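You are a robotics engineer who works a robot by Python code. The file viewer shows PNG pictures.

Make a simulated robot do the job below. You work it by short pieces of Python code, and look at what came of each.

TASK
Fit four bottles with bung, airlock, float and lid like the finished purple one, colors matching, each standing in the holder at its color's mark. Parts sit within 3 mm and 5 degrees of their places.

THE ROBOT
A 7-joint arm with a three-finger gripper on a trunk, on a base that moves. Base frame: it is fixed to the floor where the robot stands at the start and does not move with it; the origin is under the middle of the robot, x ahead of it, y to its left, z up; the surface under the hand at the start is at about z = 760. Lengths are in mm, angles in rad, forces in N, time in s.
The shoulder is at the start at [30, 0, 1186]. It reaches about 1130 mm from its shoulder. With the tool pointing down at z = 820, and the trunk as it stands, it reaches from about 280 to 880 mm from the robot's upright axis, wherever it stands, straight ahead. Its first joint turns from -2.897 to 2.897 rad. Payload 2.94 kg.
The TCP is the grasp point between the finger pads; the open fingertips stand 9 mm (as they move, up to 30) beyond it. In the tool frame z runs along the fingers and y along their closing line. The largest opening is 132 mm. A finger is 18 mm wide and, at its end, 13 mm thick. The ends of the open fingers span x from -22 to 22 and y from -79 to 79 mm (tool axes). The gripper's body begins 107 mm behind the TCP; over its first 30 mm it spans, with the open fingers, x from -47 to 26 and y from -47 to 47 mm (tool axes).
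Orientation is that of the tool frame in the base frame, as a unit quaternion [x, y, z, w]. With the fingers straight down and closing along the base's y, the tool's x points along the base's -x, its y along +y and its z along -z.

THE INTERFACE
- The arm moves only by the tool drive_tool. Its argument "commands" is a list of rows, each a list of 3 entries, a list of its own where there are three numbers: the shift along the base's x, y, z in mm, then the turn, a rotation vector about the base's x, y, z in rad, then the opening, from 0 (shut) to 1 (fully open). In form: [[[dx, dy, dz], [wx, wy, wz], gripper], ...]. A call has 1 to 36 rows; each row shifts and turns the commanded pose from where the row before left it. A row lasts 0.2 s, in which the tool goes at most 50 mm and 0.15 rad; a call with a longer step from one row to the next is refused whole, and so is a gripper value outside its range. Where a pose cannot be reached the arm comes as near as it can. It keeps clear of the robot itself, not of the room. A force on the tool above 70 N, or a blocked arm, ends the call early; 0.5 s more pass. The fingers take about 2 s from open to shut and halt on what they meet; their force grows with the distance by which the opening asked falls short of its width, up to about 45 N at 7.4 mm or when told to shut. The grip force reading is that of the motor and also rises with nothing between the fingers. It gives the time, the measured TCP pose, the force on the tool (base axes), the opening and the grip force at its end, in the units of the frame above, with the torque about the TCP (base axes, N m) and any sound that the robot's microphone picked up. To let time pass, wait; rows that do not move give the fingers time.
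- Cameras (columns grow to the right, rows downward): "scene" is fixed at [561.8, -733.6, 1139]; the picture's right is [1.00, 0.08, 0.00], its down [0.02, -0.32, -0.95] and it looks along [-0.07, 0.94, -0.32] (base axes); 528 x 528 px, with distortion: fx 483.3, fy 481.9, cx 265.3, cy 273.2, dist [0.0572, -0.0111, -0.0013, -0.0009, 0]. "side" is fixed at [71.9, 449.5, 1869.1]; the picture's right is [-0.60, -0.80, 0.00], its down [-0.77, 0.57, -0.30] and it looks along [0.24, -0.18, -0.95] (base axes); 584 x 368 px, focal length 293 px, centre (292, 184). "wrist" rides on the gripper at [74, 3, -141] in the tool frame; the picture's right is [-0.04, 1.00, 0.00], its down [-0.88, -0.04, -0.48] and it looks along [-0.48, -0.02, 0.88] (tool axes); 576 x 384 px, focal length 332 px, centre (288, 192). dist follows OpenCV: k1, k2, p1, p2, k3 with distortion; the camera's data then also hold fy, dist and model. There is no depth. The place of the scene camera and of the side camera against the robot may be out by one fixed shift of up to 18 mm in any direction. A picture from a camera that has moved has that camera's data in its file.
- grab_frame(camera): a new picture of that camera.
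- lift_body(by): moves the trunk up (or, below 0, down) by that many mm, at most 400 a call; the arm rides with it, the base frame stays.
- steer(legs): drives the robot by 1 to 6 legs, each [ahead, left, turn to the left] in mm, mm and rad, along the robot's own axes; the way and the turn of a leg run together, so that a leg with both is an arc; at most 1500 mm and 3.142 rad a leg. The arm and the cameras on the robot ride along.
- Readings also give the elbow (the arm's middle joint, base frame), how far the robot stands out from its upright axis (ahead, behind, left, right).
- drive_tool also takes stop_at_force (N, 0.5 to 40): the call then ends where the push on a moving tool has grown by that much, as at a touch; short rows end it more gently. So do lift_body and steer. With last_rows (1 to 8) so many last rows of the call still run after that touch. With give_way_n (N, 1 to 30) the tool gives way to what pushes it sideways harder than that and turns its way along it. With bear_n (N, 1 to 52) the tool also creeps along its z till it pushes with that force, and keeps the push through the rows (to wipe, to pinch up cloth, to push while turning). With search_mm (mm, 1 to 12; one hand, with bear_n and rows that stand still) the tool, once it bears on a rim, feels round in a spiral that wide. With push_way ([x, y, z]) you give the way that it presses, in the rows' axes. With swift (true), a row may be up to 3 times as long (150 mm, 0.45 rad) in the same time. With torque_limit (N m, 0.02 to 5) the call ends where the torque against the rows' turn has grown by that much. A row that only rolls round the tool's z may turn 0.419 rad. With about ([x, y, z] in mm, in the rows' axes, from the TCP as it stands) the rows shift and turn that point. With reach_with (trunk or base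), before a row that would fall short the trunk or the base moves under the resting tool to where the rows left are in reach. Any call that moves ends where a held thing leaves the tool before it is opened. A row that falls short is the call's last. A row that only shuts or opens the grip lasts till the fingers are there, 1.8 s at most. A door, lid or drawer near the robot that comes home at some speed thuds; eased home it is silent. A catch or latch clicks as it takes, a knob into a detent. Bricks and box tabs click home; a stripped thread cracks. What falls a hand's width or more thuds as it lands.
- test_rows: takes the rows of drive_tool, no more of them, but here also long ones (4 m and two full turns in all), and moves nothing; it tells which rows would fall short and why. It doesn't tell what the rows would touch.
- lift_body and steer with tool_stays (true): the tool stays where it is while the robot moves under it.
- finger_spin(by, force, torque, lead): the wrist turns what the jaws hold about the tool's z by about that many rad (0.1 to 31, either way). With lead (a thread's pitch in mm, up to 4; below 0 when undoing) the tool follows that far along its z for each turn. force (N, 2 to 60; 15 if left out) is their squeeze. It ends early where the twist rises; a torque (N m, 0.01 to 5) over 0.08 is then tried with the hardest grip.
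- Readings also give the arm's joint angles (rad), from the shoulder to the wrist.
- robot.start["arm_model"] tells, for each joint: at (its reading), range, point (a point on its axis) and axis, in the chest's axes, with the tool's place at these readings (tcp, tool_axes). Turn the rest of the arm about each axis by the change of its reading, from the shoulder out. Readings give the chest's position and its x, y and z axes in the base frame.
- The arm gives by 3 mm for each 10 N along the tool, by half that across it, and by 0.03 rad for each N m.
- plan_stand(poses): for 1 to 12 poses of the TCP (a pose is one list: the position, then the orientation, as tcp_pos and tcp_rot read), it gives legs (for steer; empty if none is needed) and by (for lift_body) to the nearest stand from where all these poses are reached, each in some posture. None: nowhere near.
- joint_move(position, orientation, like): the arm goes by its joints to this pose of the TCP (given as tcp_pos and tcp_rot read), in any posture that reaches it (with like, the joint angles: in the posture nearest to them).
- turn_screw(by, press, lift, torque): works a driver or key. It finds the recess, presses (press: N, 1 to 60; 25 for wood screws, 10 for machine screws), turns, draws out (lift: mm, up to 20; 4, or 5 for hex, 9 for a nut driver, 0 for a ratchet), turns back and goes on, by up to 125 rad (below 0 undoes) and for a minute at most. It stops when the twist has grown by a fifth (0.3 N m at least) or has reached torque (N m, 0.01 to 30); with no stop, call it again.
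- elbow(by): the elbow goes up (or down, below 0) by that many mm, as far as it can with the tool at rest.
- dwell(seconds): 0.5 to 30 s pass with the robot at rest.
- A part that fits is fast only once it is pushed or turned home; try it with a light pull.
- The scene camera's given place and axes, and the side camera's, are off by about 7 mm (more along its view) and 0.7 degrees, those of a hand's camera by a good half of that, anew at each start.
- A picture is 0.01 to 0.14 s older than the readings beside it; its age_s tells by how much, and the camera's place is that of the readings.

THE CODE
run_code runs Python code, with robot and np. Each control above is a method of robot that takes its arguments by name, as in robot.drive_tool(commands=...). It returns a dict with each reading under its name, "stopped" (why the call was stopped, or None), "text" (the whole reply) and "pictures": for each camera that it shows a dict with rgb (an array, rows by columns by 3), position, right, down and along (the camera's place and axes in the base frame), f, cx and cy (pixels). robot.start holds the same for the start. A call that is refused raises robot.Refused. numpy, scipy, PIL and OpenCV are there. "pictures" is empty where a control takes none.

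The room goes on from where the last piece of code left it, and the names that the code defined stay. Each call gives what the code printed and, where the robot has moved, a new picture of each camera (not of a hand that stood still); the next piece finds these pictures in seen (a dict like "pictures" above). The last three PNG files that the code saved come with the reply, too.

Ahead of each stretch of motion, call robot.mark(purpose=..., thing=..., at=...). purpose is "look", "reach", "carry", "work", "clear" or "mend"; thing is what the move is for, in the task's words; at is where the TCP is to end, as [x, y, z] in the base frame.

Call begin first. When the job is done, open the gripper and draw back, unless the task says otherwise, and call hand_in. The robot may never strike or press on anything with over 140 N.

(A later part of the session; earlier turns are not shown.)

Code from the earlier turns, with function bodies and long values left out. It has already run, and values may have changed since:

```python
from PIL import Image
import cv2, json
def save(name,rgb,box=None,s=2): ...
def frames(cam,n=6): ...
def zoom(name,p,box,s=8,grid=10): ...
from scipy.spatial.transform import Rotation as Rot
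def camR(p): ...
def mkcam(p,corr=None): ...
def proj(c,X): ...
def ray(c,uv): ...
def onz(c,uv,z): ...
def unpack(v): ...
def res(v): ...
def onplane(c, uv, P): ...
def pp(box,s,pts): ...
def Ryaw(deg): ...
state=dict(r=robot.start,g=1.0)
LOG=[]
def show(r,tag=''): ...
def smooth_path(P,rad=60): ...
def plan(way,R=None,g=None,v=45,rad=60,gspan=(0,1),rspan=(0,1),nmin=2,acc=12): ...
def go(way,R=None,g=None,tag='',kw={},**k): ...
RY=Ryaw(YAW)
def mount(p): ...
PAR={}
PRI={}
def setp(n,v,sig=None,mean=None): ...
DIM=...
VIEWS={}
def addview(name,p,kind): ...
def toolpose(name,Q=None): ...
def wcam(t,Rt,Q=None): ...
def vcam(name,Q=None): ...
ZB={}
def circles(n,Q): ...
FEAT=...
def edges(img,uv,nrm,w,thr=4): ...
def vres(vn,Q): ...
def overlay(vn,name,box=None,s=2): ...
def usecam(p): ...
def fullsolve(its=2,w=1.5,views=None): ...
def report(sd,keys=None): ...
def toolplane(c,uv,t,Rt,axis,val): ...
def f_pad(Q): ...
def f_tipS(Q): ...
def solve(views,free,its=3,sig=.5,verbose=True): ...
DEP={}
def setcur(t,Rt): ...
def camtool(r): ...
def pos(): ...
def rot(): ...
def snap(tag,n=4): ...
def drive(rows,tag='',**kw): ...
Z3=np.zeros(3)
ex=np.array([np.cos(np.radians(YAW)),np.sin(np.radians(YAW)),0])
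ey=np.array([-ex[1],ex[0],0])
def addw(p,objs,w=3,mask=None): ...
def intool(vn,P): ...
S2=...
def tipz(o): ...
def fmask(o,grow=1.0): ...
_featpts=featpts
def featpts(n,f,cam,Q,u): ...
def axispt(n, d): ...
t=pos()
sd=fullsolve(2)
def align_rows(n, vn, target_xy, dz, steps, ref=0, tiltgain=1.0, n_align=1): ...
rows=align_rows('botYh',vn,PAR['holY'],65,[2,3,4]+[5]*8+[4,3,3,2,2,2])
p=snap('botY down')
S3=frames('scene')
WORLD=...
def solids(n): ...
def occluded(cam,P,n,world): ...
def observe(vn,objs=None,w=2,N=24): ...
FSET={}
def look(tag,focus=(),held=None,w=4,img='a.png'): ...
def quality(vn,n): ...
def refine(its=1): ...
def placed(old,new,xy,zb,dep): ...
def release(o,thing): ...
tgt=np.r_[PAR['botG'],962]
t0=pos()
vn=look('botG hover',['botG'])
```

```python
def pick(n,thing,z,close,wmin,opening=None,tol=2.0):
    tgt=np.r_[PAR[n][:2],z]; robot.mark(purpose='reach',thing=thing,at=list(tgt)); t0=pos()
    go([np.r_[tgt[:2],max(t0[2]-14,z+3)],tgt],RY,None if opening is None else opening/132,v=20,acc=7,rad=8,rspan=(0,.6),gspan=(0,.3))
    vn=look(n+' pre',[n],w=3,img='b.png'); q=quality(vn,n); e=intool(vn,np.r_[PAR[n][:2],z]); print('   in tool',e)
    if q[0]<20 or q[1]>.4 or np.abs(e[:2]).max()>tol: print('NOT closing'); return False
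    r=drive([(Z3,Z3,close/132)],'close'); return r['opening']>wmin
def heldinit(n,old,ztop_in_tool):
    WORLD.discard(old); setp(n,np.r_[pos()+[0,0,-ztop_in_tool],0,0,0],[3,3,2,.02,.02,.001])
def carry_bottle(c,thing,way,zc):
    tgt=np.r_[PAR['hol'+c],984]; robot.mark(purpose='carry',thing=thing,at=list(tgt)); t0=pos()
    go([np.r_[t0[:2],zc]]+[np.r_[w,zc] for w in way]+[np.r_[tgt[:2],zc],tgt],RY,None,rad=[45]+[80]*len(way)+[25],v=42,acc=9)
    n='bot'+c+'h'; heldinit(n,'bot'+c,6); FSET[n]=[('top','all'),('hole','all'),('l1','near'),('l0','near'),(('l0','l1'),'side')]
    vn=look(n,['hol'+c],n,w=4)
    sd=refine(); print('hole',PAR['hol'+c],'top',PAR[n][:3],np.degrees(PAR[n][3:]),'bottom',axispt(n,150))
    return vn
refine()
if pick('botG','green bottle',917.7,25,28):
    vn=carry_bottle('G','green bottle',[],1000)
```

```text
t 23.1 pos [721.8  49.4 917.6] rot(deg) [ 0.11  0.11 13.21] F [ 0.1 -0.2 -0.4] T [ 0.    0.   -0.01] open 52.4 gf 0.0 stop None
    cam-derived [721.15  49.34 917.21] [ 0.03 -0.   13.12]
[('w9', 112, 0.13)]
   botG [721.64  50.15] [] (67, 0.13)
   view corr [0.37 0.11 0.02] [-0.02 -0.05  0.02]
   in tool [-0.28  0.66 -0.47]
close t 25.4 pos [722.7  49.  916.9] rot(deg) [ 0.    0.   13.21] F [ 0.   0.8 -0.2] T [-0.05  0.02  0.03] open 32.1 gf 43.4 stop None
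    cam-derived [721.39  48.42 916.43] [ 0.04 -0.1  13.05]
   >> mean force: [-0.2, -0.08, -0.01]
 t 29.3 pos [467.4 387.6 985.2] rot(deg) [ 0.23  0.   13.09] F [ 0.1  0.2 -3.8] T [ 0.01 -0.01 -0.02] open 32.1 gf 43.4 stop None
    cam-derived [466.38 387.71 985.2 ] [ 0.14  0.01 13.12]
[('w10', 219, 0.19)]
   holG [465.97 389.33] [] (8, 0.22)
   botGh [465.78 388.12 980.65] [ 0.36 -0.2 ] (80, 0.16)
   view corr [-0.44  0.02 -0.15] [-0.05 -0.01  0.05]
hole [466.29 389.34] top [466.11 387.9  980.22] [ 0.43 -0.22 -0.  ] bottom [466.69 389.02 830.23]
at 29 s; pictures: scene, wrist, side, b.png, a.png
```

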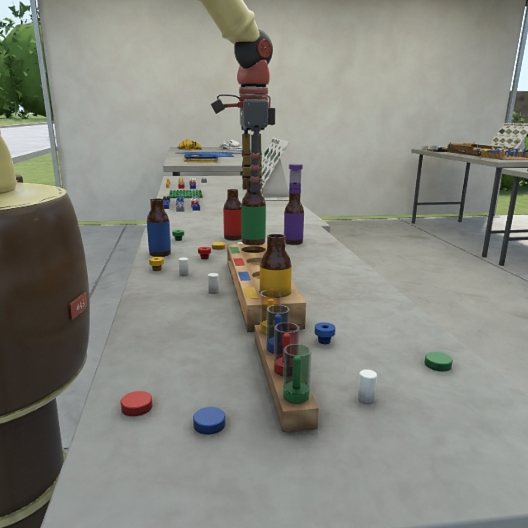

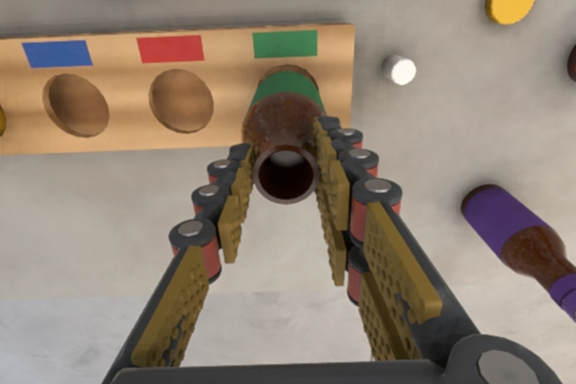

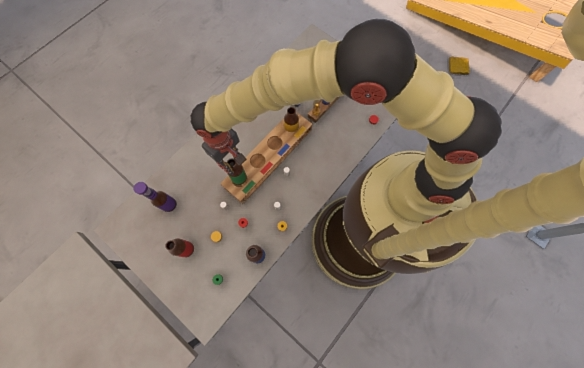

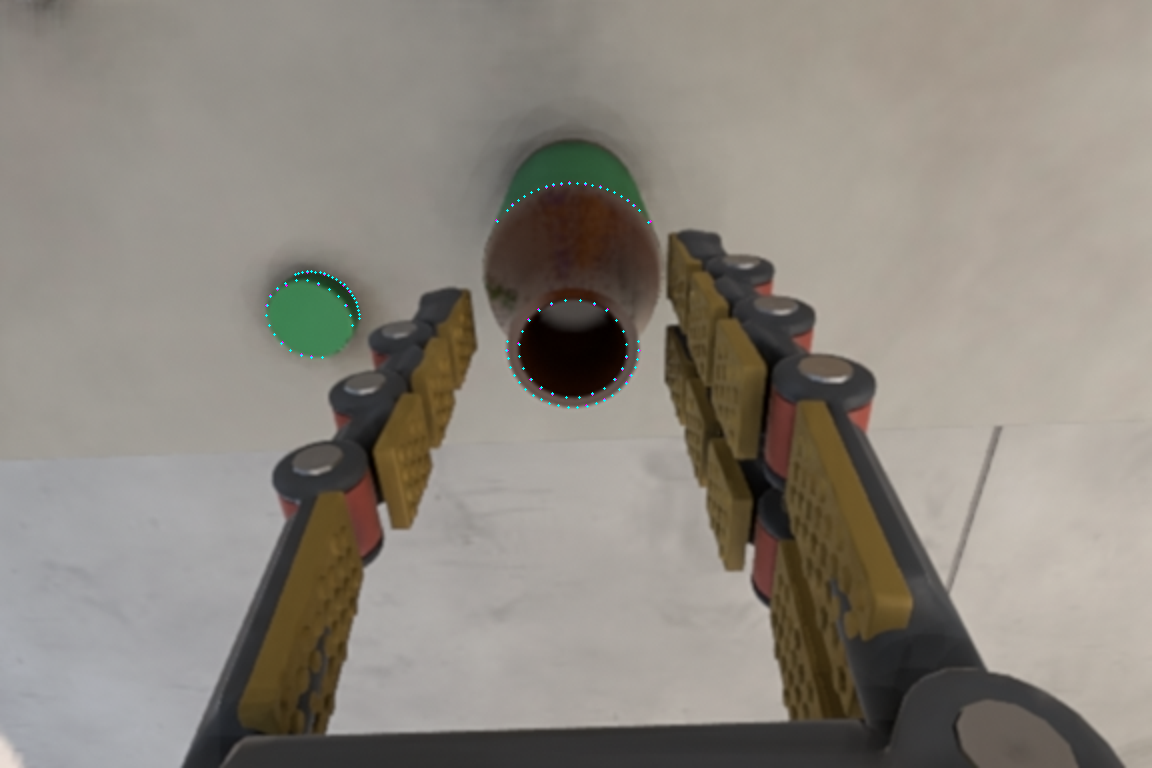

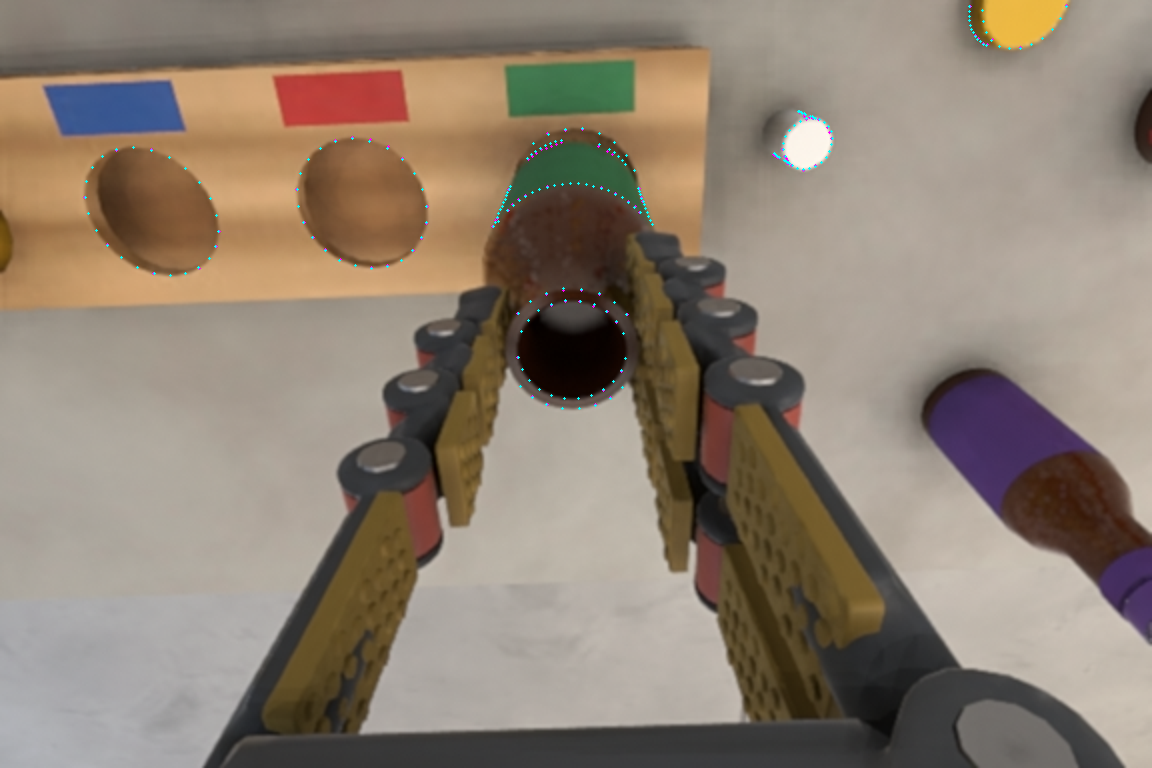

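```python
def set_bottle(c,thing):
    n='bot'+c+'h'; vn=state['vn']; zend=pos()[2]-(PAR[n][2]-(PAR['zt'][0]+PAR['hol_f'][0]+PAR['bot_h'][0]))
    robot.mark(purpose='carry',thing=thing,at=list(np.r_[PAR['hol'+c],zend]))
    rows=align_rows(n,vn,PAR['hol'+c],pos()[2]-zend+4,[2,3,4]+[5]*8+[4,3,3,2,2,2],ref=60,tiltgain=.7)
    r=drive(rows,'lower',stop_at_force=6); print('expected',zend)
    if abs(pos()[2]-zend)>2.5: return False
    placed('bot'+c,'bot'+c+'3',PAR['hol'+c],lambda Q:Q['hol_f'][0],['hol_f']); release(52,thing); return True
def hover(n,thing,z,zc,way=(),g=None,rad=None):
    tgt=np.r_[PAR[n][:2],z]; t0=pos(); robot.mark(purpose='reach',thing=thing,at=list(tgt))
    go([np.r_[t0[:2],zc]]+[np.r_[w,zc] for w in way]+[np.r_[tgt[:2],zc],tgt],RY,g,rad=rad or [25]+[60]*len(way)+[30],v=45,acc=10,gspan=(.15,.6))
    return look(n+' hover',[n],w=5)
if set_bottle('G','green bottle'):
    vn=hover('botR','red bottle',962,985)
```

```text
shift [0.12 1.33 0.  ] turn [-0.3   0.16  0.  ]
lower t 33.3 pos [467.4 390.4 926.1] rot(deg) [ 0.11  0.23 13.21] F [-1.1  0.2 -0.8] T [ 0.03  0.   -0.02] open 32.1 gf 43.2 stop stopped in row 17: the force on the tool changed by as much as was asked; the commanded pose now lies on the row's line, as far along as the tool got
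    cam-derived [465.82 391.15 926.1 ] [ 0.05  0.16 13.2 ]
   >> stopped in row 17: the force on the tool changed by as much as was asked; the commanded pose now lies on the row's line, as far along as the tool got
expected 925.8761053047309
open t 34.3 pos [467.5 390.3 926.2] rot(deg) [ 0.    0.23 13.21] F [-0.1  0.3 -0.4] T [-0.02  0.    0.03] open 52.6 gf 0.2 stop None
    cam-derived [465.86 391.01 926.25] [-0.01  0.19 13.2 ]
   >> mean force: [0.12, 0.29, -0.03]
 t 37.3 pos [376.7 694.5 962.3] rot(deg) [ 0.    0.23 13.1 ] F [1.2 0.5 0.1] T [0.   0.04 0.  ] open 52.6 gf 0.0 stop None
    cam-derived [376.81 694.65 962.74] [-0.1  0.2 13.1]
[('w11', 169, 0.18)]
   botR [375.66 695.22] [] (62, 0.11)
   view corr [-0.41 -0.6  -0.19] [-0.08  0.   -0.03]
at 37 s; pictures: scene, wrist, side, a.png
```

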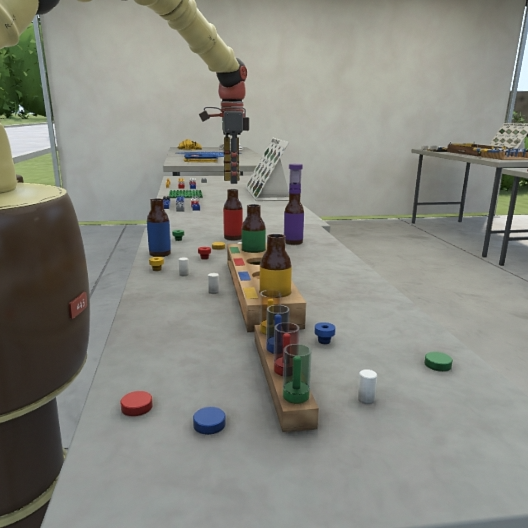

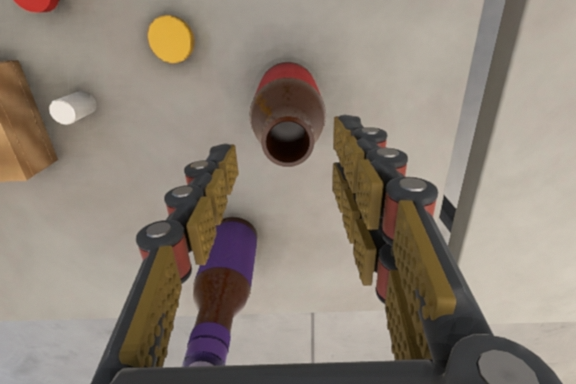

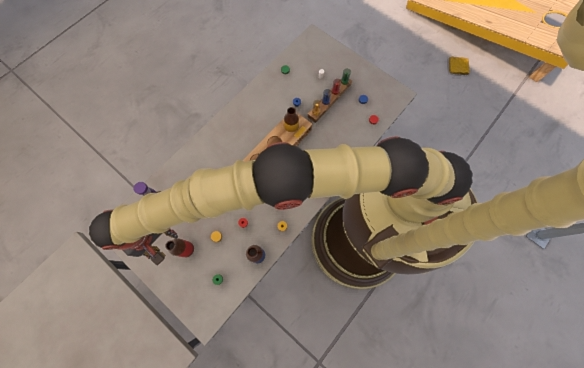

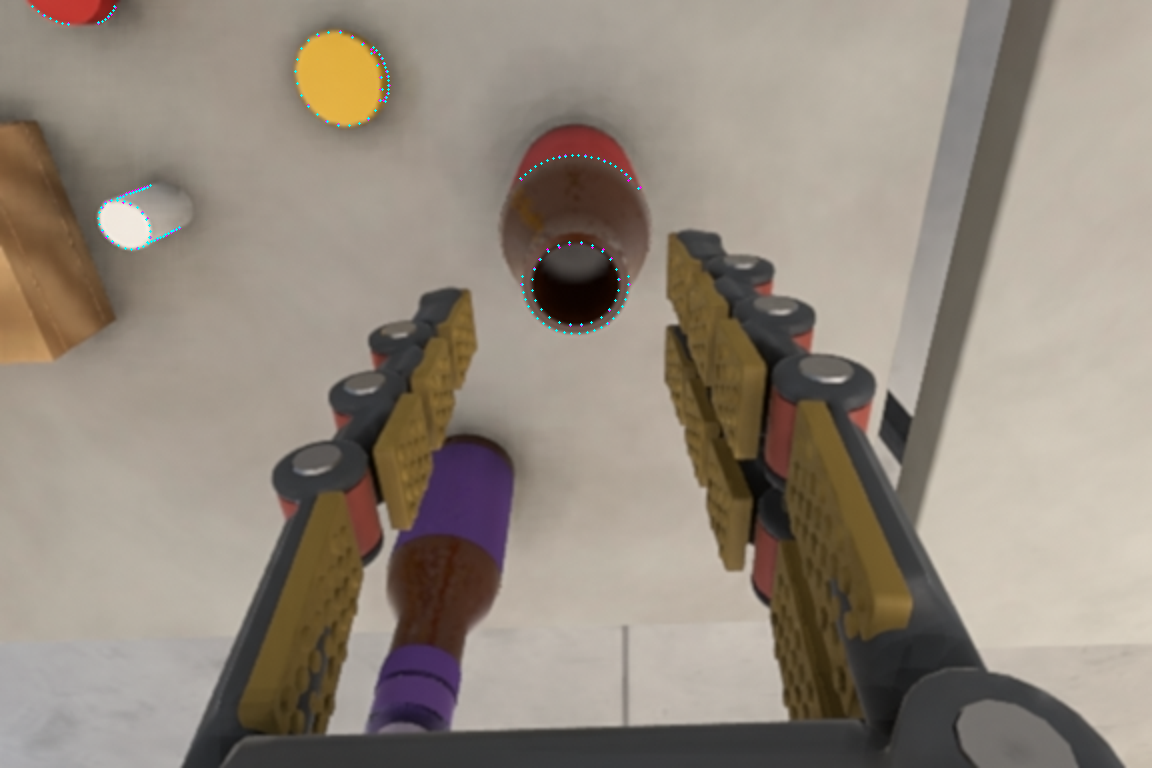

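```python
refine()
if pick('botR','red bottle',917.7,25,28):
    vn=carry_bottle('R','red bottle',[(360,280)],1000)
```

```text
t 38.7 pos [375.9 695.3 918. ] rot(deg) [-0.11 -0.11 13.1 ] F [-0.8 -0.2 -0.4] T [-0.01 -0.04 -0.01] open 52.6 gf 0.0 stop None
    cam-derived [376.97 695.45 917.9 ] [-0.1  -0.24 13.08]
[('w12', 164, 0.14)]
   botR [375.98 695.42] [] (67, 0.11)
   view corr [-0.63 -0.65 -0.11] [-0.08  0.01 -0.03]
   in tool [0.21 0.69 0.08]
close t 40.3 pos [375.5 695.6 917.9] rot(deg) [-0.11 -0.11 13.1 ] F [-0.5 -0.5  1.4] T [-0.2  -0.02 -0.02] open 31.7 gf 43.3 stop None
    cam-derived [376.61 695.74 917.76] [-0.09 -0.13 13.08]
   >> mean force: [-0.08, -0.1, 0.09]
 t 44.6 pos [487.7 291.2 983.9] rot(deg) [ 0.23 -0.11 12.63] F [ 0.1  0.9 -3.2] T [ 0.   -0.03  0.01] open 31.7 gf 43.7 stop None
    cam-derived [486.99 291.38 983.6 ] [ 0.15 -0.06 12.59]
[('w13', 307, 0.24)]
   holR [488.88 291.49] [] (7, 0.09)
   botRh [488.02 290.35 975.97] [ 0.62 -0.12] (85, 0.11)
   view corr [ 1.01 -0.64 -1.34] [ 0.09 -0.13  0.06]
hole [488.9  292.46] top [487.93 291.03 977.21] [ 0.59 -0.04  0.  ] bottom [488.03 292.57 827.22]
at 45 s; pictures: scene, wrist, side, b.png, a.png
```

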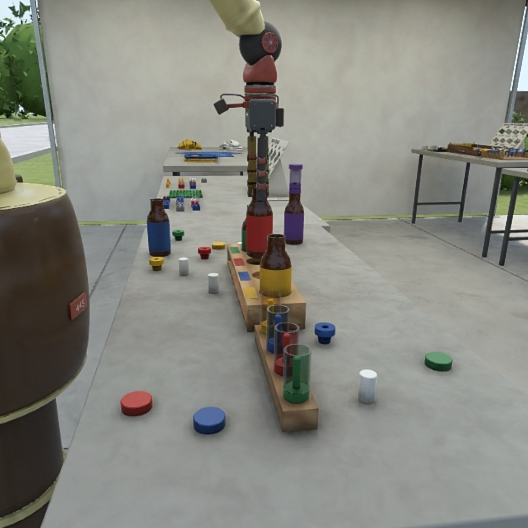

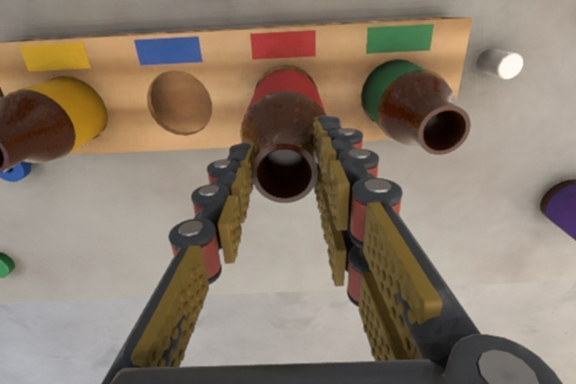

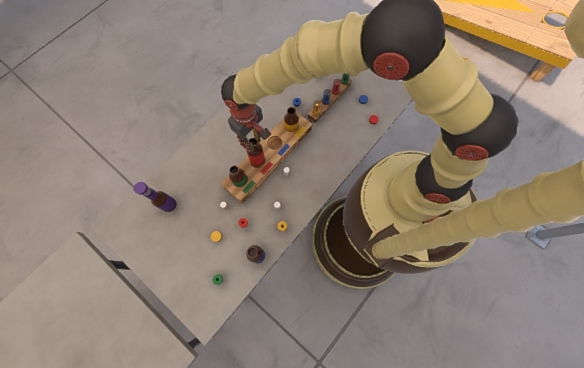

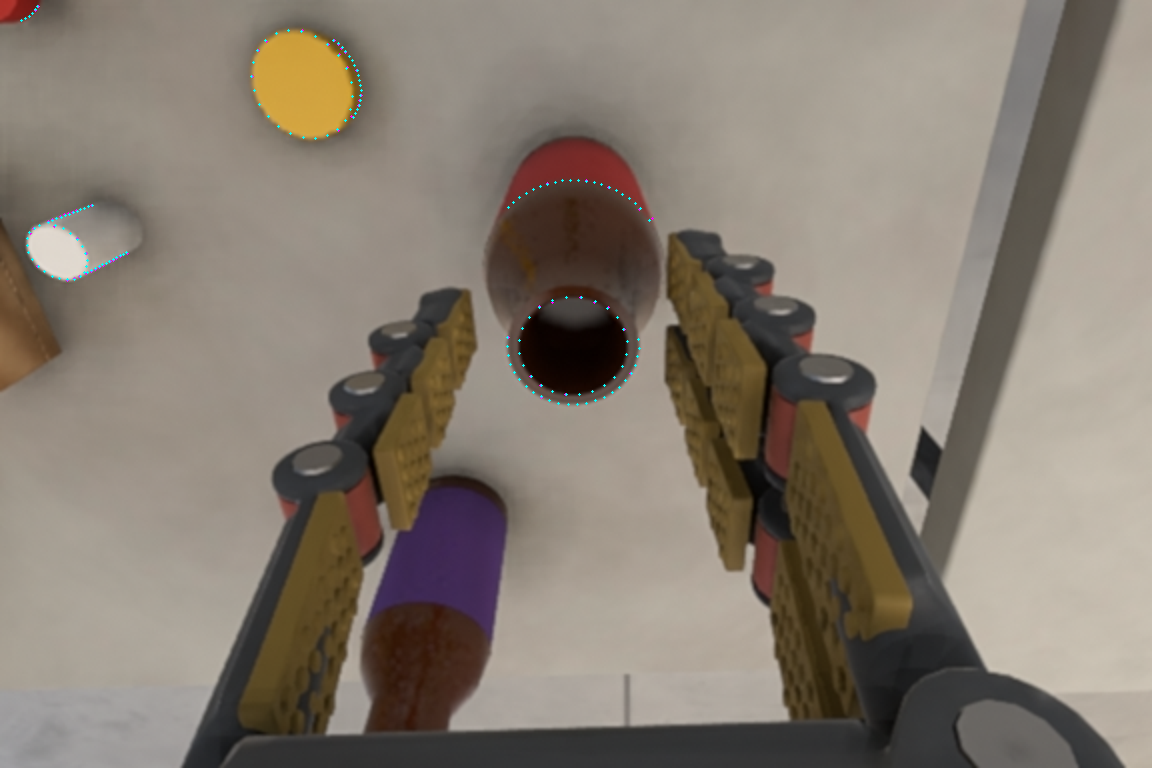

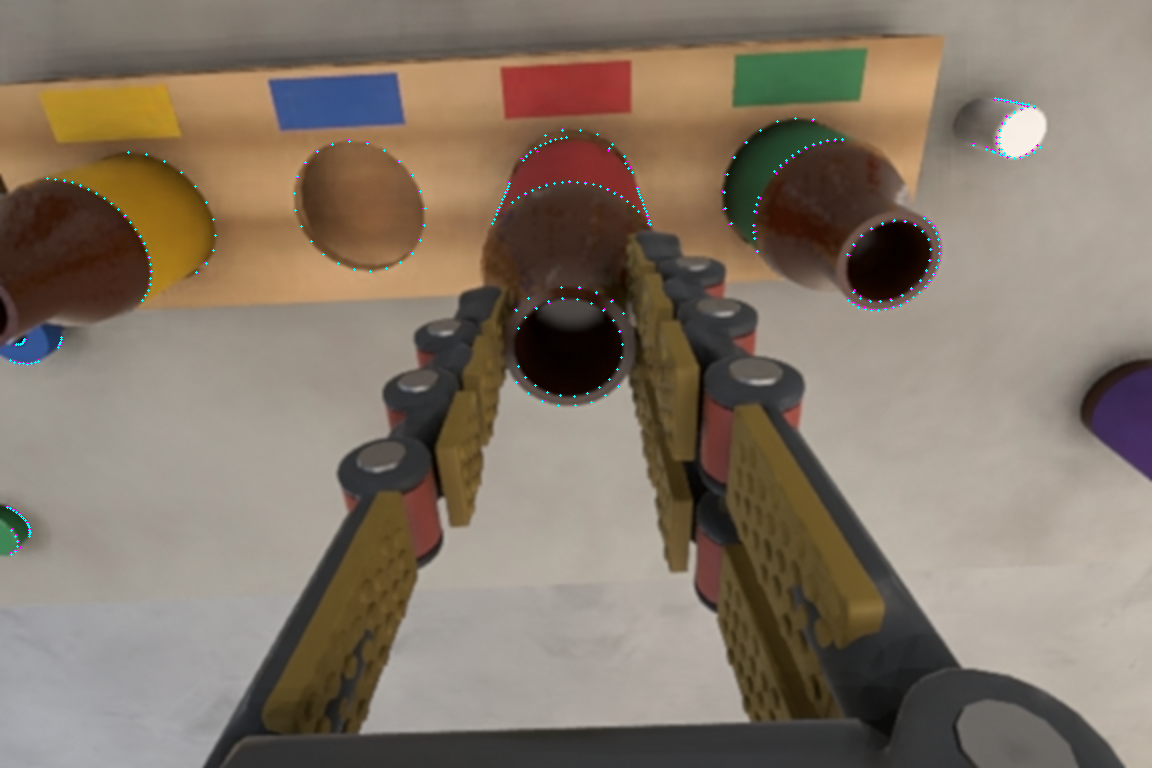

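```python
for k in list(VIEWS['w13']['obs']):
    if k[0] in('holY','holG'): del VIEWS['w13']['obs'][k]
VIEWS['w13']['objs']=[o for o in VIEWS['w13']['objs'] if o[0] not in('holY','holG')]
observe('w13',None,1.5); refine(); print(PAR['holR'],PAR['botRh'],PAR['v_w13'])
WORLD-= {'holY','holG'}
if set_bottle('R','red bottle'):
    WORLD.discard('holR')
    vn=hover('botB','blue bottle',962,985)
```

```text
[488.89 292.5 ] [487.88 291.07 977.34   0.01  -0.    -0.  ] [ 0.89  0.12  0.03  0.   -0.    0.  ]
shift [1.   1.29 0.  ] turn [-0.42  0.03  0.  ]
lower t 48.6 pos [489.1 292.3 926.7] rot(deg) [-0.34  0.11 12.63] F [ 0.3 -0.2 -0.7] T [-0.03  0.01  0.03] open 31.7 gf 43.8 stop stopped in row 17: the force on the tool changed by as much as was asked; the commanded pose now lies on the row's line, as far along as the tool got
    cam-derived [489.41 294.27 928.14] [-0.33  0.1  12.58]
   >> stopped in row 17: the force on the tool changed by as much as was asked; the commanded pose now lies on the row's line, as far along as the tool got
expected 927.0068982722977
open t 49.6 pos [490.3 293.  927.1] rot(deg) [-0.34  0.23 12.63] F [ 0.2 -0.1 -0.5] T [-0.02 -0.01  0.02] open 52.4 gf 0.0 stop None
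    cam-derived [488.97 293.14 926.76] [-0.39  0.16 12.62]
   >> mean force: [-0.17, 0.28, 0.21]
 t 52.9 pos [202.  496.3 964. ] rot(deg) [-0.11 -0.11 13.09] F [-0.7  0.4  0.7] T [-0.01 -0.01  0.03] open 52.4 gf 0.1 stop None
    cam-derived [201.29 495.73 963.56] [-0.32 -0.14 13.12]
[('w14', 459, 0.22)]
   botB [201.34 496.54] [] (59, 0.13)
   view corr [-0.71 -0.12  0.58] [ 0.21 -0.06  0.05]
at 53 s; pictures: scene, wrist, side, a.png
```

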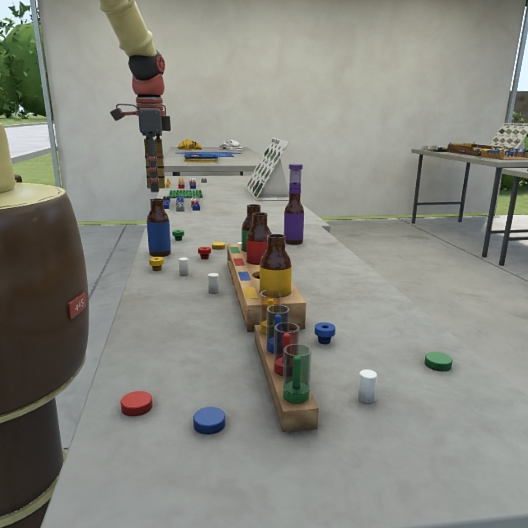

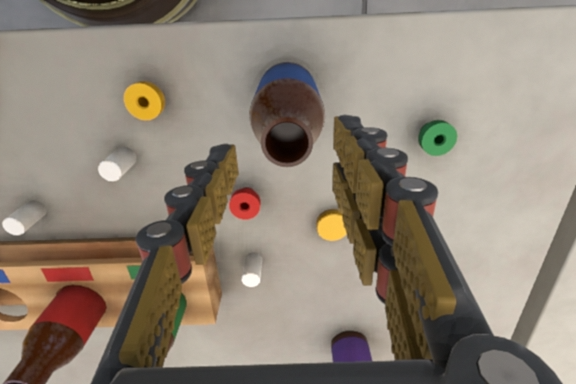

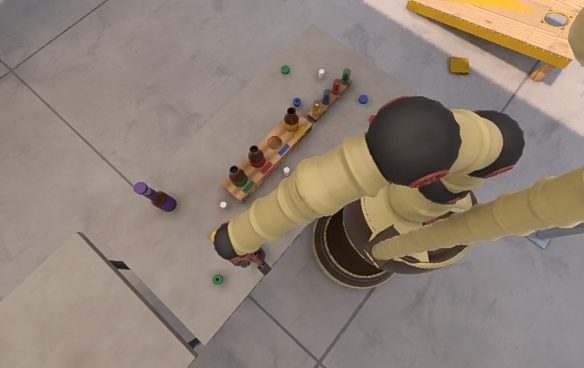

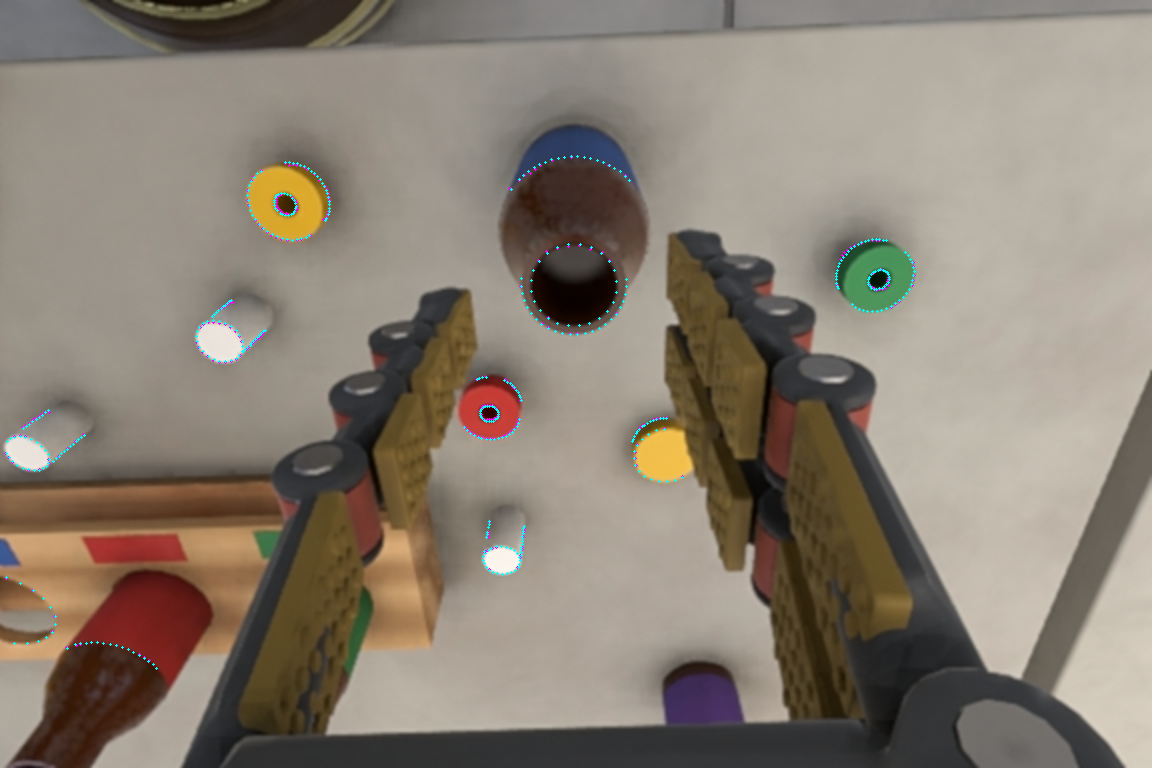

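```python
refine()
if pick('botB','blue bottle',917.7,25,28):
    vn=carry_bottle('B','blue bottle',[(395,178)],1000)
```

```text
t 54.2 pos [203.1 497.7 917.8] rot(deg) [ 0.34  0.   13.1 ] F [ 0.4 -0.9  0.2] T [ 0.01  0.01 -0.02] open 52.4 gf 0.1 stop None
    cam-derived [203.4  499.04 916.95] [ 0.34 -0.01 13.06]
[('w15', 379, 0.19)]
   botB [202.09 496.65] [] (67, 0.12)
   view corr [-0.45 -0.7   0.34] [-0.01 -0.04  0.04]
   in tool [ 1.22 -1.46 -0.42]
close t 55.9 pos [203.3 497.4 918. ] rot(deg) [ 0.34  0.   13.1 ] F [ 0.5 -0.1  1.4] T [ 0.05 -0.04 -0.02] open 32.1 gf 43.6 stop None
    cam-derived [203.56 498.77 917.21] [ 0.3   0.09 13.03]
   >> mean force: [0.24, -0.12, 0.37]
 t 60.0 pos [509.6 194.2 983.1] rot(deg) [ 0.11 -0.23 13.1 ] F [-0.3  0.7 -3. ] T [0.03 0.   0.  ] open 32.1 gf 43.4 stop None
    cam-derived [509.33 195.9  982.75] [ 0.16 -0.18 13.18]
[('w16', 419, 0.16)]
   holB [508.22 195.05] [] (0, 9.0)
   botBh [507.48 195.23 977.56] [-0.56 -0.84] (91, 0.19)
   view corr [-0.15 -0.64  0.42] [-0.05 -0.11 -0.08]
hole [511.3  195.25] top [507.4  195.48 977.55] [-0.59 -0.84  0.  ] bottom [509.58 193.92 827.57]
at 60 s; pictures: scene, wrist, side, b.png, a.png
```

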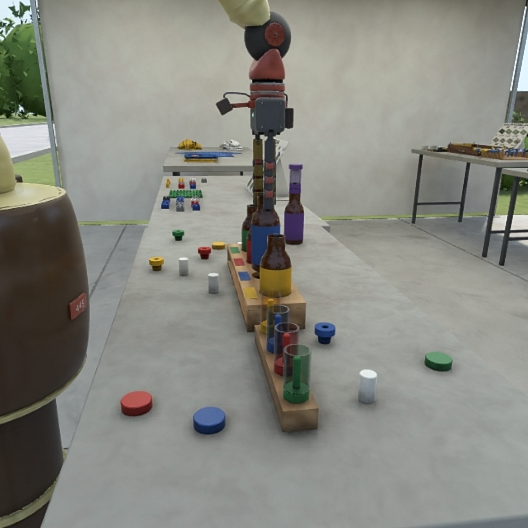

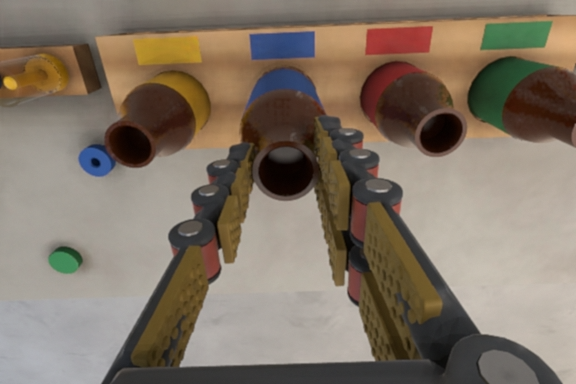

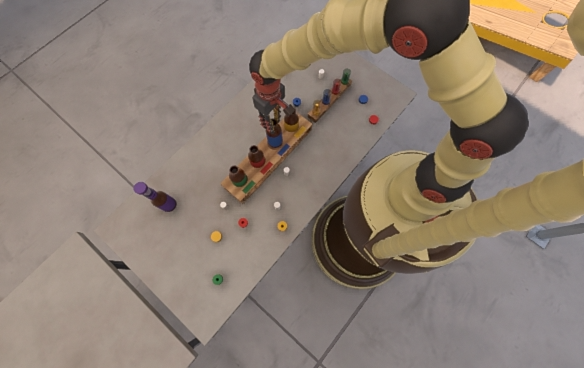

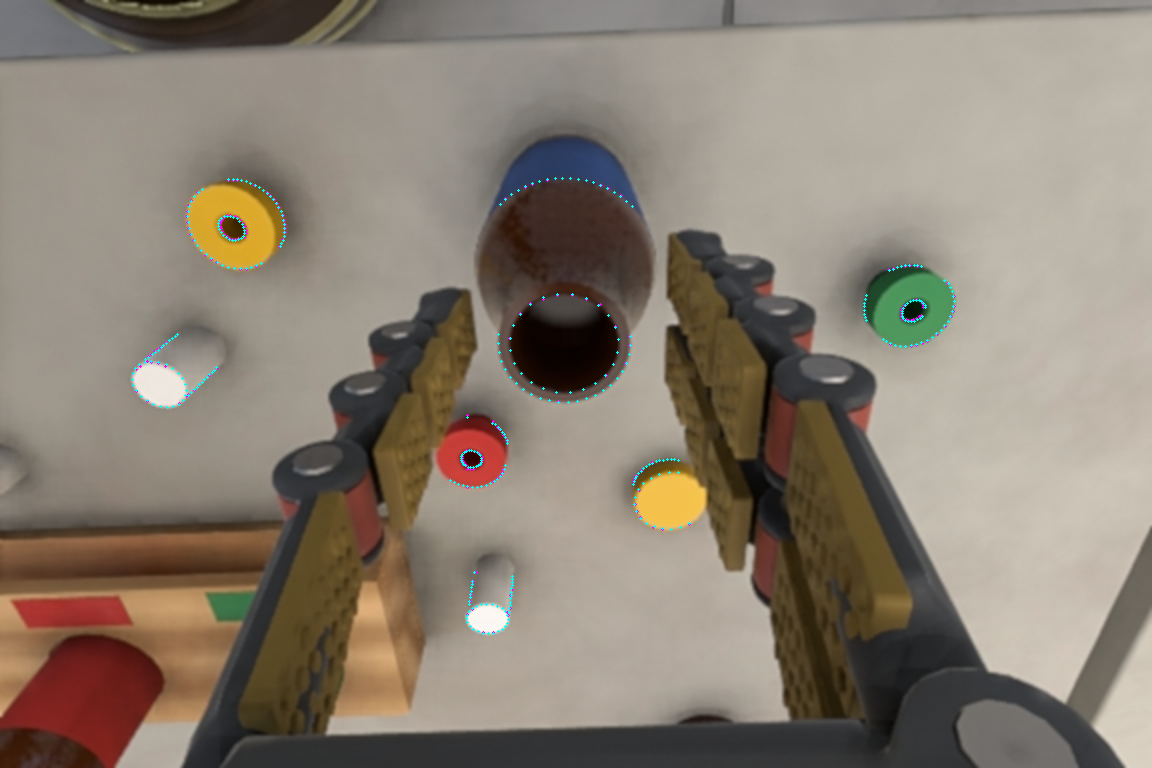

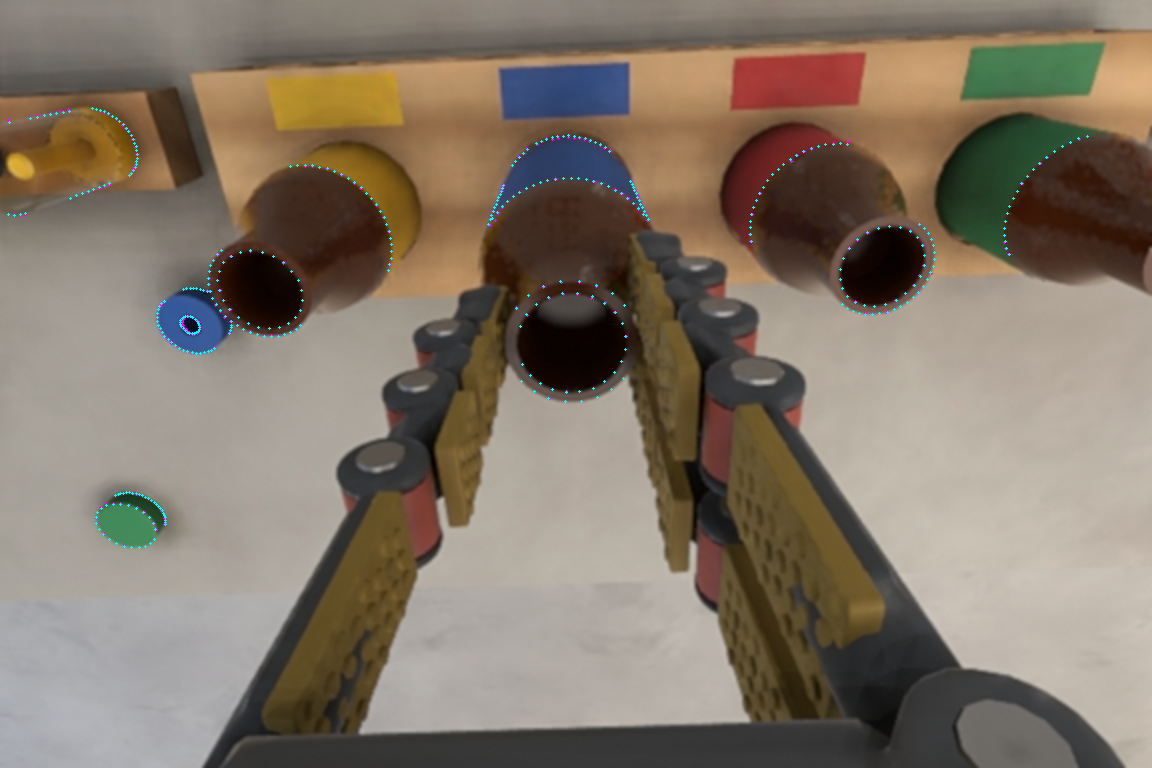

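```python
vn=state['vn']
VIEWS[vn]['objs']=[(o if o[0]!='botBh' else ('botBh',[('top','all'),('hole','all'),('l1','near'),(('l0','l1'),'side')])) for o in VIEWS[vn]['objs'] if o[0]!='holB']
observe(vn,None,1.5); solve([vn],['botBh'],3); print(PAR['botBh'][:3],np.degrees(PAR['botBh'][3:]))
S4=frames('scene'); v=addview('S4',S4,'S'); v['world']=set(WORLD)|{'botBh'}
observe('S4',[('botBh',[('l1','near'),(('l0','l1'),'side')]),'botY3'],1.5)
for i in range(2): refine(); observe('S4',None,1.2)
print(PAR['botBh'][:3],np.degrees(PAR['botBh'][3:]),axispt('botBh',150),PAR['holB'])
for k in('botY3','botR3','botG3','holY','holR','holG','zt','hol_f','cW','bot_h','bun_h','bun_t','bun_r','bun_ri','bot_ri'): print(k,PAR[k])
overlay('S4','a.png',(210,160,340,320),6)
```

```text
[('w16', 400, 0.12)]
[507.69 195.53 977.06] [-0.64 -0.55 -0.  ]
[507.74 195.6  976.97] [-0.67 -0.42 -0.  ] [508.84 193.85 826.99] [511.33 195.25]
botY3 [533.61  97.23]
botR3 [488.57 293.36]
botG3 [466.36 391.35]
holY [533.6   97.83]
holR [488.94 292.51]
holG [466.5  389.78]
zt [761.1]
hol_f [9.92]
cW [ 0.93  3.17  0.56 -0.    0.    0.  ]
bot_h [149.78]
bun_h [27.18]
bun_t [10.82]
bun_r [17.38]
bun_ri [5.02]
bot_ri [13.38]
at 60 s; pictures: a.png
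```

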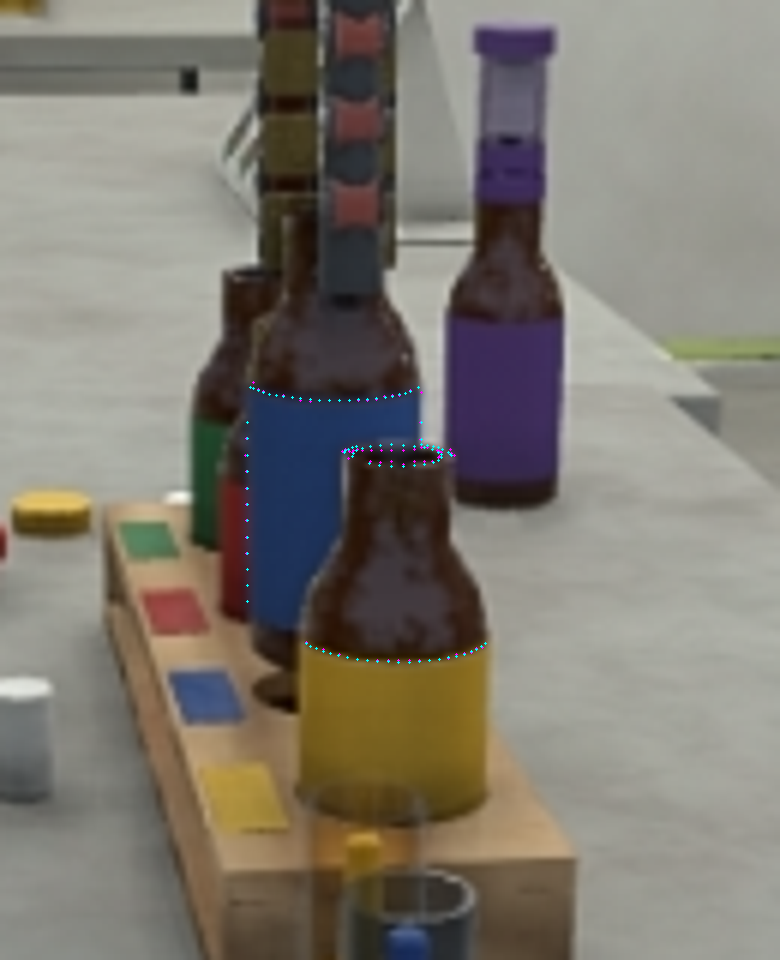

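```python
RG=RY
def hover(n,thing,z,zc,way=(),g=None,rad=None,R=None):
    global RG; RG=RY if R is None else R
    tgt=np.r_[PAR[n][:2],z]; t0=pos(); robot.mark(purpose='reach',thing=thing,at=list(tgt))
    go([np.r_[t0[:2],zc]]+[np.r_[w,zc] for w in way]+[np.r_[tgt[:2],zc],tgt],RG,g,rad=rad or [25]+[60]*len(way)+[50],v=45,acc=10,gspan=(.2,.55),rspan=(.1,.85))
    return look(n+' hover',[n],w=5)
def pick(n,thing,z,close,wmin,opening=None,tol=2.0):
    tgt=np.r_[PAR[n][:2],z]; robot.mark(purpose='reach',thing=thing,at=list(tgt)); t0=pos()
    go([np.r_[tgt[:2],max(t0[2]-14,z+3)],tgt],RG,None if opening is None else opening/132,v=20,acc=7,rad=8,rspan=(0,.6),gspan=(0,.3))
    vn=look(n+' pre',[n],w=3,img='b.png'); q=quality(vn,n); e=intool(vn,np.r_[PAR[n][:2],z]); print('   in tool',e)
    if q[0]<20 or q[1]>.4 or np.abs(e[:2]).max()>tol: print('NOT closing'); return False
    r=drive([(Z3,Z3,close/132)],'close'); return r['opening']>wmin
if set_bottle('B','blue bottle'):
    WORLD.discard('holB')
    vn=hover('bunB','blue bung',850,985,way=[(610,120)],g=50/132,R=Ryaw(-12))
    print(toolplane(wcam(Z3,np.eye(3)),[[389,137],[410,160],[442,188]],Z3,np.eye(3),0,22))
```

```text
shift [ 3.49 -0.2   0.  ] turn [0.47 0.29 0.  ]
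lower t 63.9 pos [514.9 196.4 927. ] rot(deg) [ 0.57  0.11 13.09] F [-1.9  0.2 -0.7] T [0.1  0.03 0.05] open 32.1 gf 43.2 stop stopped in row 17: the force on the tool changed by as much as was asked; the commanded pose now lies on the row's line, as far along as the tool got
    cam-derived [513.08 194.3  926.99] [ 0.53  0.13 13.09]
   >> stopped in row 17: the force on the tool changed by as much as was asked; the commanded pose now lies on the row's line, as far along as the tool got
expected 927.1326481482494
open t 64.9 pos [514.8 194.6 927.1] rot(deg) [ 0.57  0.11 13.09] F [-0.1 -0.5  0.1] T [0.03 0.   0.02] open 51.6 gf 0.1 stop None
    cam-derived [513.99 195.67 927.39] [ 0.56  0.29 13.13]
   >> mean force: [0.06, -0.18, 0.11]
 t 67.8 pos [623.1   1.3 849.5] rot(deg) [  0.     0.   -12.06] F [0.6 0.4 0.8] T [-0.02  0.01  0.02] open 50.7 gf 0.0 stop None
    cam-derived [622.81   1.47 850.54] [ -0.03  -0.03 -12.02]
[('w17', 248, 0.17)]
   bunB [622.83   2.79] [] (64, 0.14)
   view corr [-0.26 -0.19  0.44] [ 0.02 -0.01 -0.12]
[[ 22.    45.46  -6.33]
 [ 22.    46.24 -31.44]
 [ 22.    48.79 -53.29]]
at 68 s; pictures: scene, wrist, side, a.png
```

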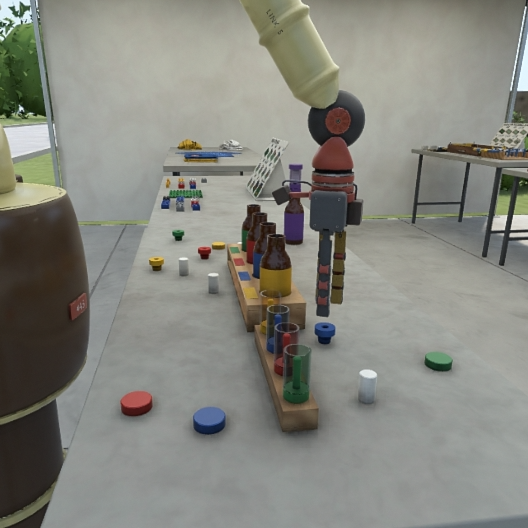

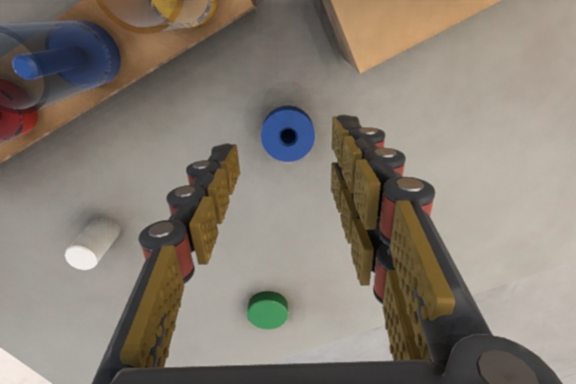

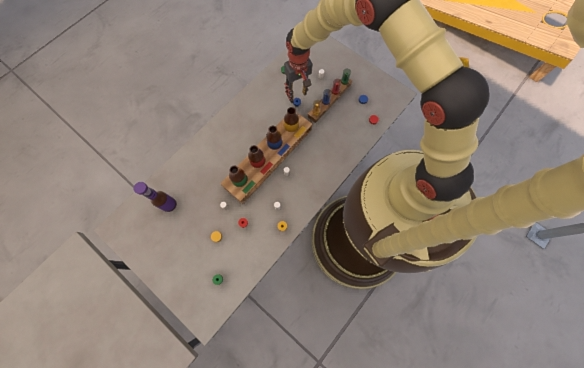

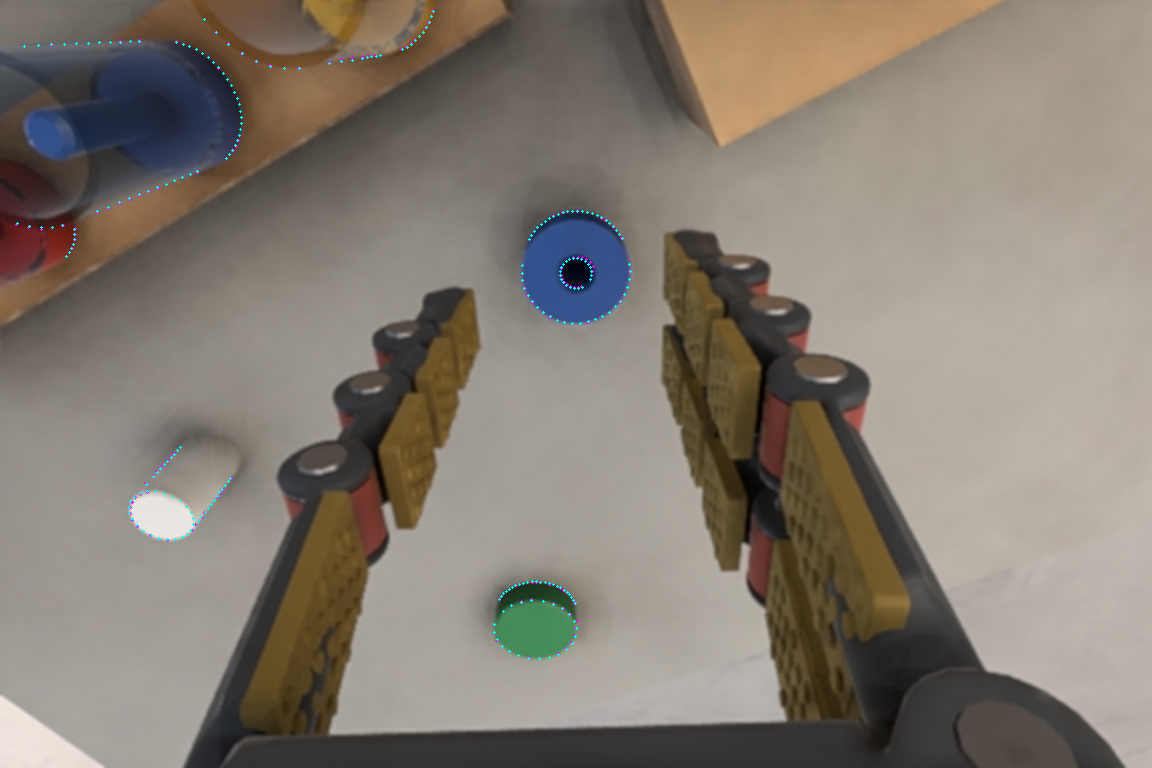

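```python
sd=refine(2); report(sd,['cW','cS','zt','tipz55','bunB','bun_h','bun_t','bun_r','bun_ri','hol_f','bot_h','air_z','air_h','lid_h','flo_h'])
t,Rt=toolpose('w6'); cS=vcam('S0')
print('thumb',toolplane(cS,pp((210,130),5,[(312,454),(368,453)]),t,Rt,1,-26))
print('fingers',toolplane(cS,pp((210,130),5,[(255,424)]),t,Rt,1,16))
S5=frames('scene'); zoom('a.png',S5,(295,270,365,350),12,5)
print(tipz(55),tipz(34),tipz(22))
for k in PAR:
    if k[:2]=='v_': print(k,PAR[k][:3],np.degrees(PAR[k][3:]),'read-cam',VIEWS[k[2:]]['p']['tcp_read']-VIEWS[k[2:]]['p']['tcp'])
```

```text
cW [ 0.94  3.17  0.5  -0.11  0.15  0.05] +- [0.26 0.48 0.8 ]
cS [  6.54  13.33 -11.52   0.32   0.58  -0.46] +- [0.64 0.87 0.78]
zt [761.11] +- [0.9]
tipz55 [27.56] +- [0.95]
bunB [622.86   2.92] +- [0.33 0.33]
bun_h [27.13] +- [0.13]
bun_t [10.78] +- [0.16]
bun_r [17.38] +- [0.04]
bun_ri [5.03] +- [0.04]
hol_f [9.95] +- [0.13]
bot_h [149.75] +- [0.16]
air_z [31.8] +- [0.15]
air_h [63.52] +- [0.15]
lid_h [11.75] +- [0.1]
flo_h [39.17] +- [0.12]
thumb [[  9.43 -26.    29.34]
 [-10.23 -26.    29.44]]
fingers [[23.25 16.   27.01]]
27.034701008825294 29.055357944855874 29.69226689728968
v_w0 [-0.41 -0.61  0.24] [-0.02 -0.03 -0.08] read-cam [-0.12 -2.53  0.35]
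v_w1 [0.44 0.75 0.16] [0.04 0.02 0.  ] read-cam [ 1.18 -0.18  0.01]
v_w2 [ 0.18 -0.16 -0.31] [-0.04  0.09  0.05] read-cam [ 1.08 -0.95 -0.08]
v_w4 [-0.13  0.8  -0.26] [0.06 0.07 0.07] read-cam [ 0.7   0.   -1.06]
v_w6 [-0.2  -0.2  -0.32] [-0.01  0.02  0.08] read-cam [ 1.14 -0.06  0.56]
v_w8 [-0.4  -0.16  0.04] [-0.02 -0.03  0.03] read-cam [ 0.51 -0.59 -0.46]
v_w9 [ 0.64  0.04 -0.18] [-0.01 -0.   -0.02] read-cam [0.65 0.06 0.39]
v_w10 [-0.04  0.24 -0.09] [-0.   -0.   -0.01] read-cam [ 1.02 -0.11  0.  ]
v_w11 [ 0.04 -0.14 -0.41] [0.   0.   0.01] read-cam [-0.11 -0.15 -0.44]
v_w12 [-0.47 -0.32 -0.32] [-0.09  0.02 -0.01] read-cam [-1.07 -0.15  0.1 ]
v_w13 [0.91 0.09 0.05] [ 0.09 -0.03  0.05] read-cam [ 0.71 -0.18  0.3 ]
v_w14 [0.27 0.47 0.23] [ 0.13  0.05 -0.02] read-cam [0.71 0.57 0.44]
v_w15 [-0.35 -0.33  0.13] [-0.05 -0.04  0.02] read-cam [-0.3  -1.34  0.85]
v_w16 [-0.3  -0.37  0.55] [-0.08 -0.07 -0.04] read-cam [ 0.27 -1.7   0.35]
v_w17 [-0.19 -0.1   0.38] [ 0.01 -0.01 -0.09] read-cam [ 0.29 -0.17 -1.04]
at 68 s; pictures: a.png
```

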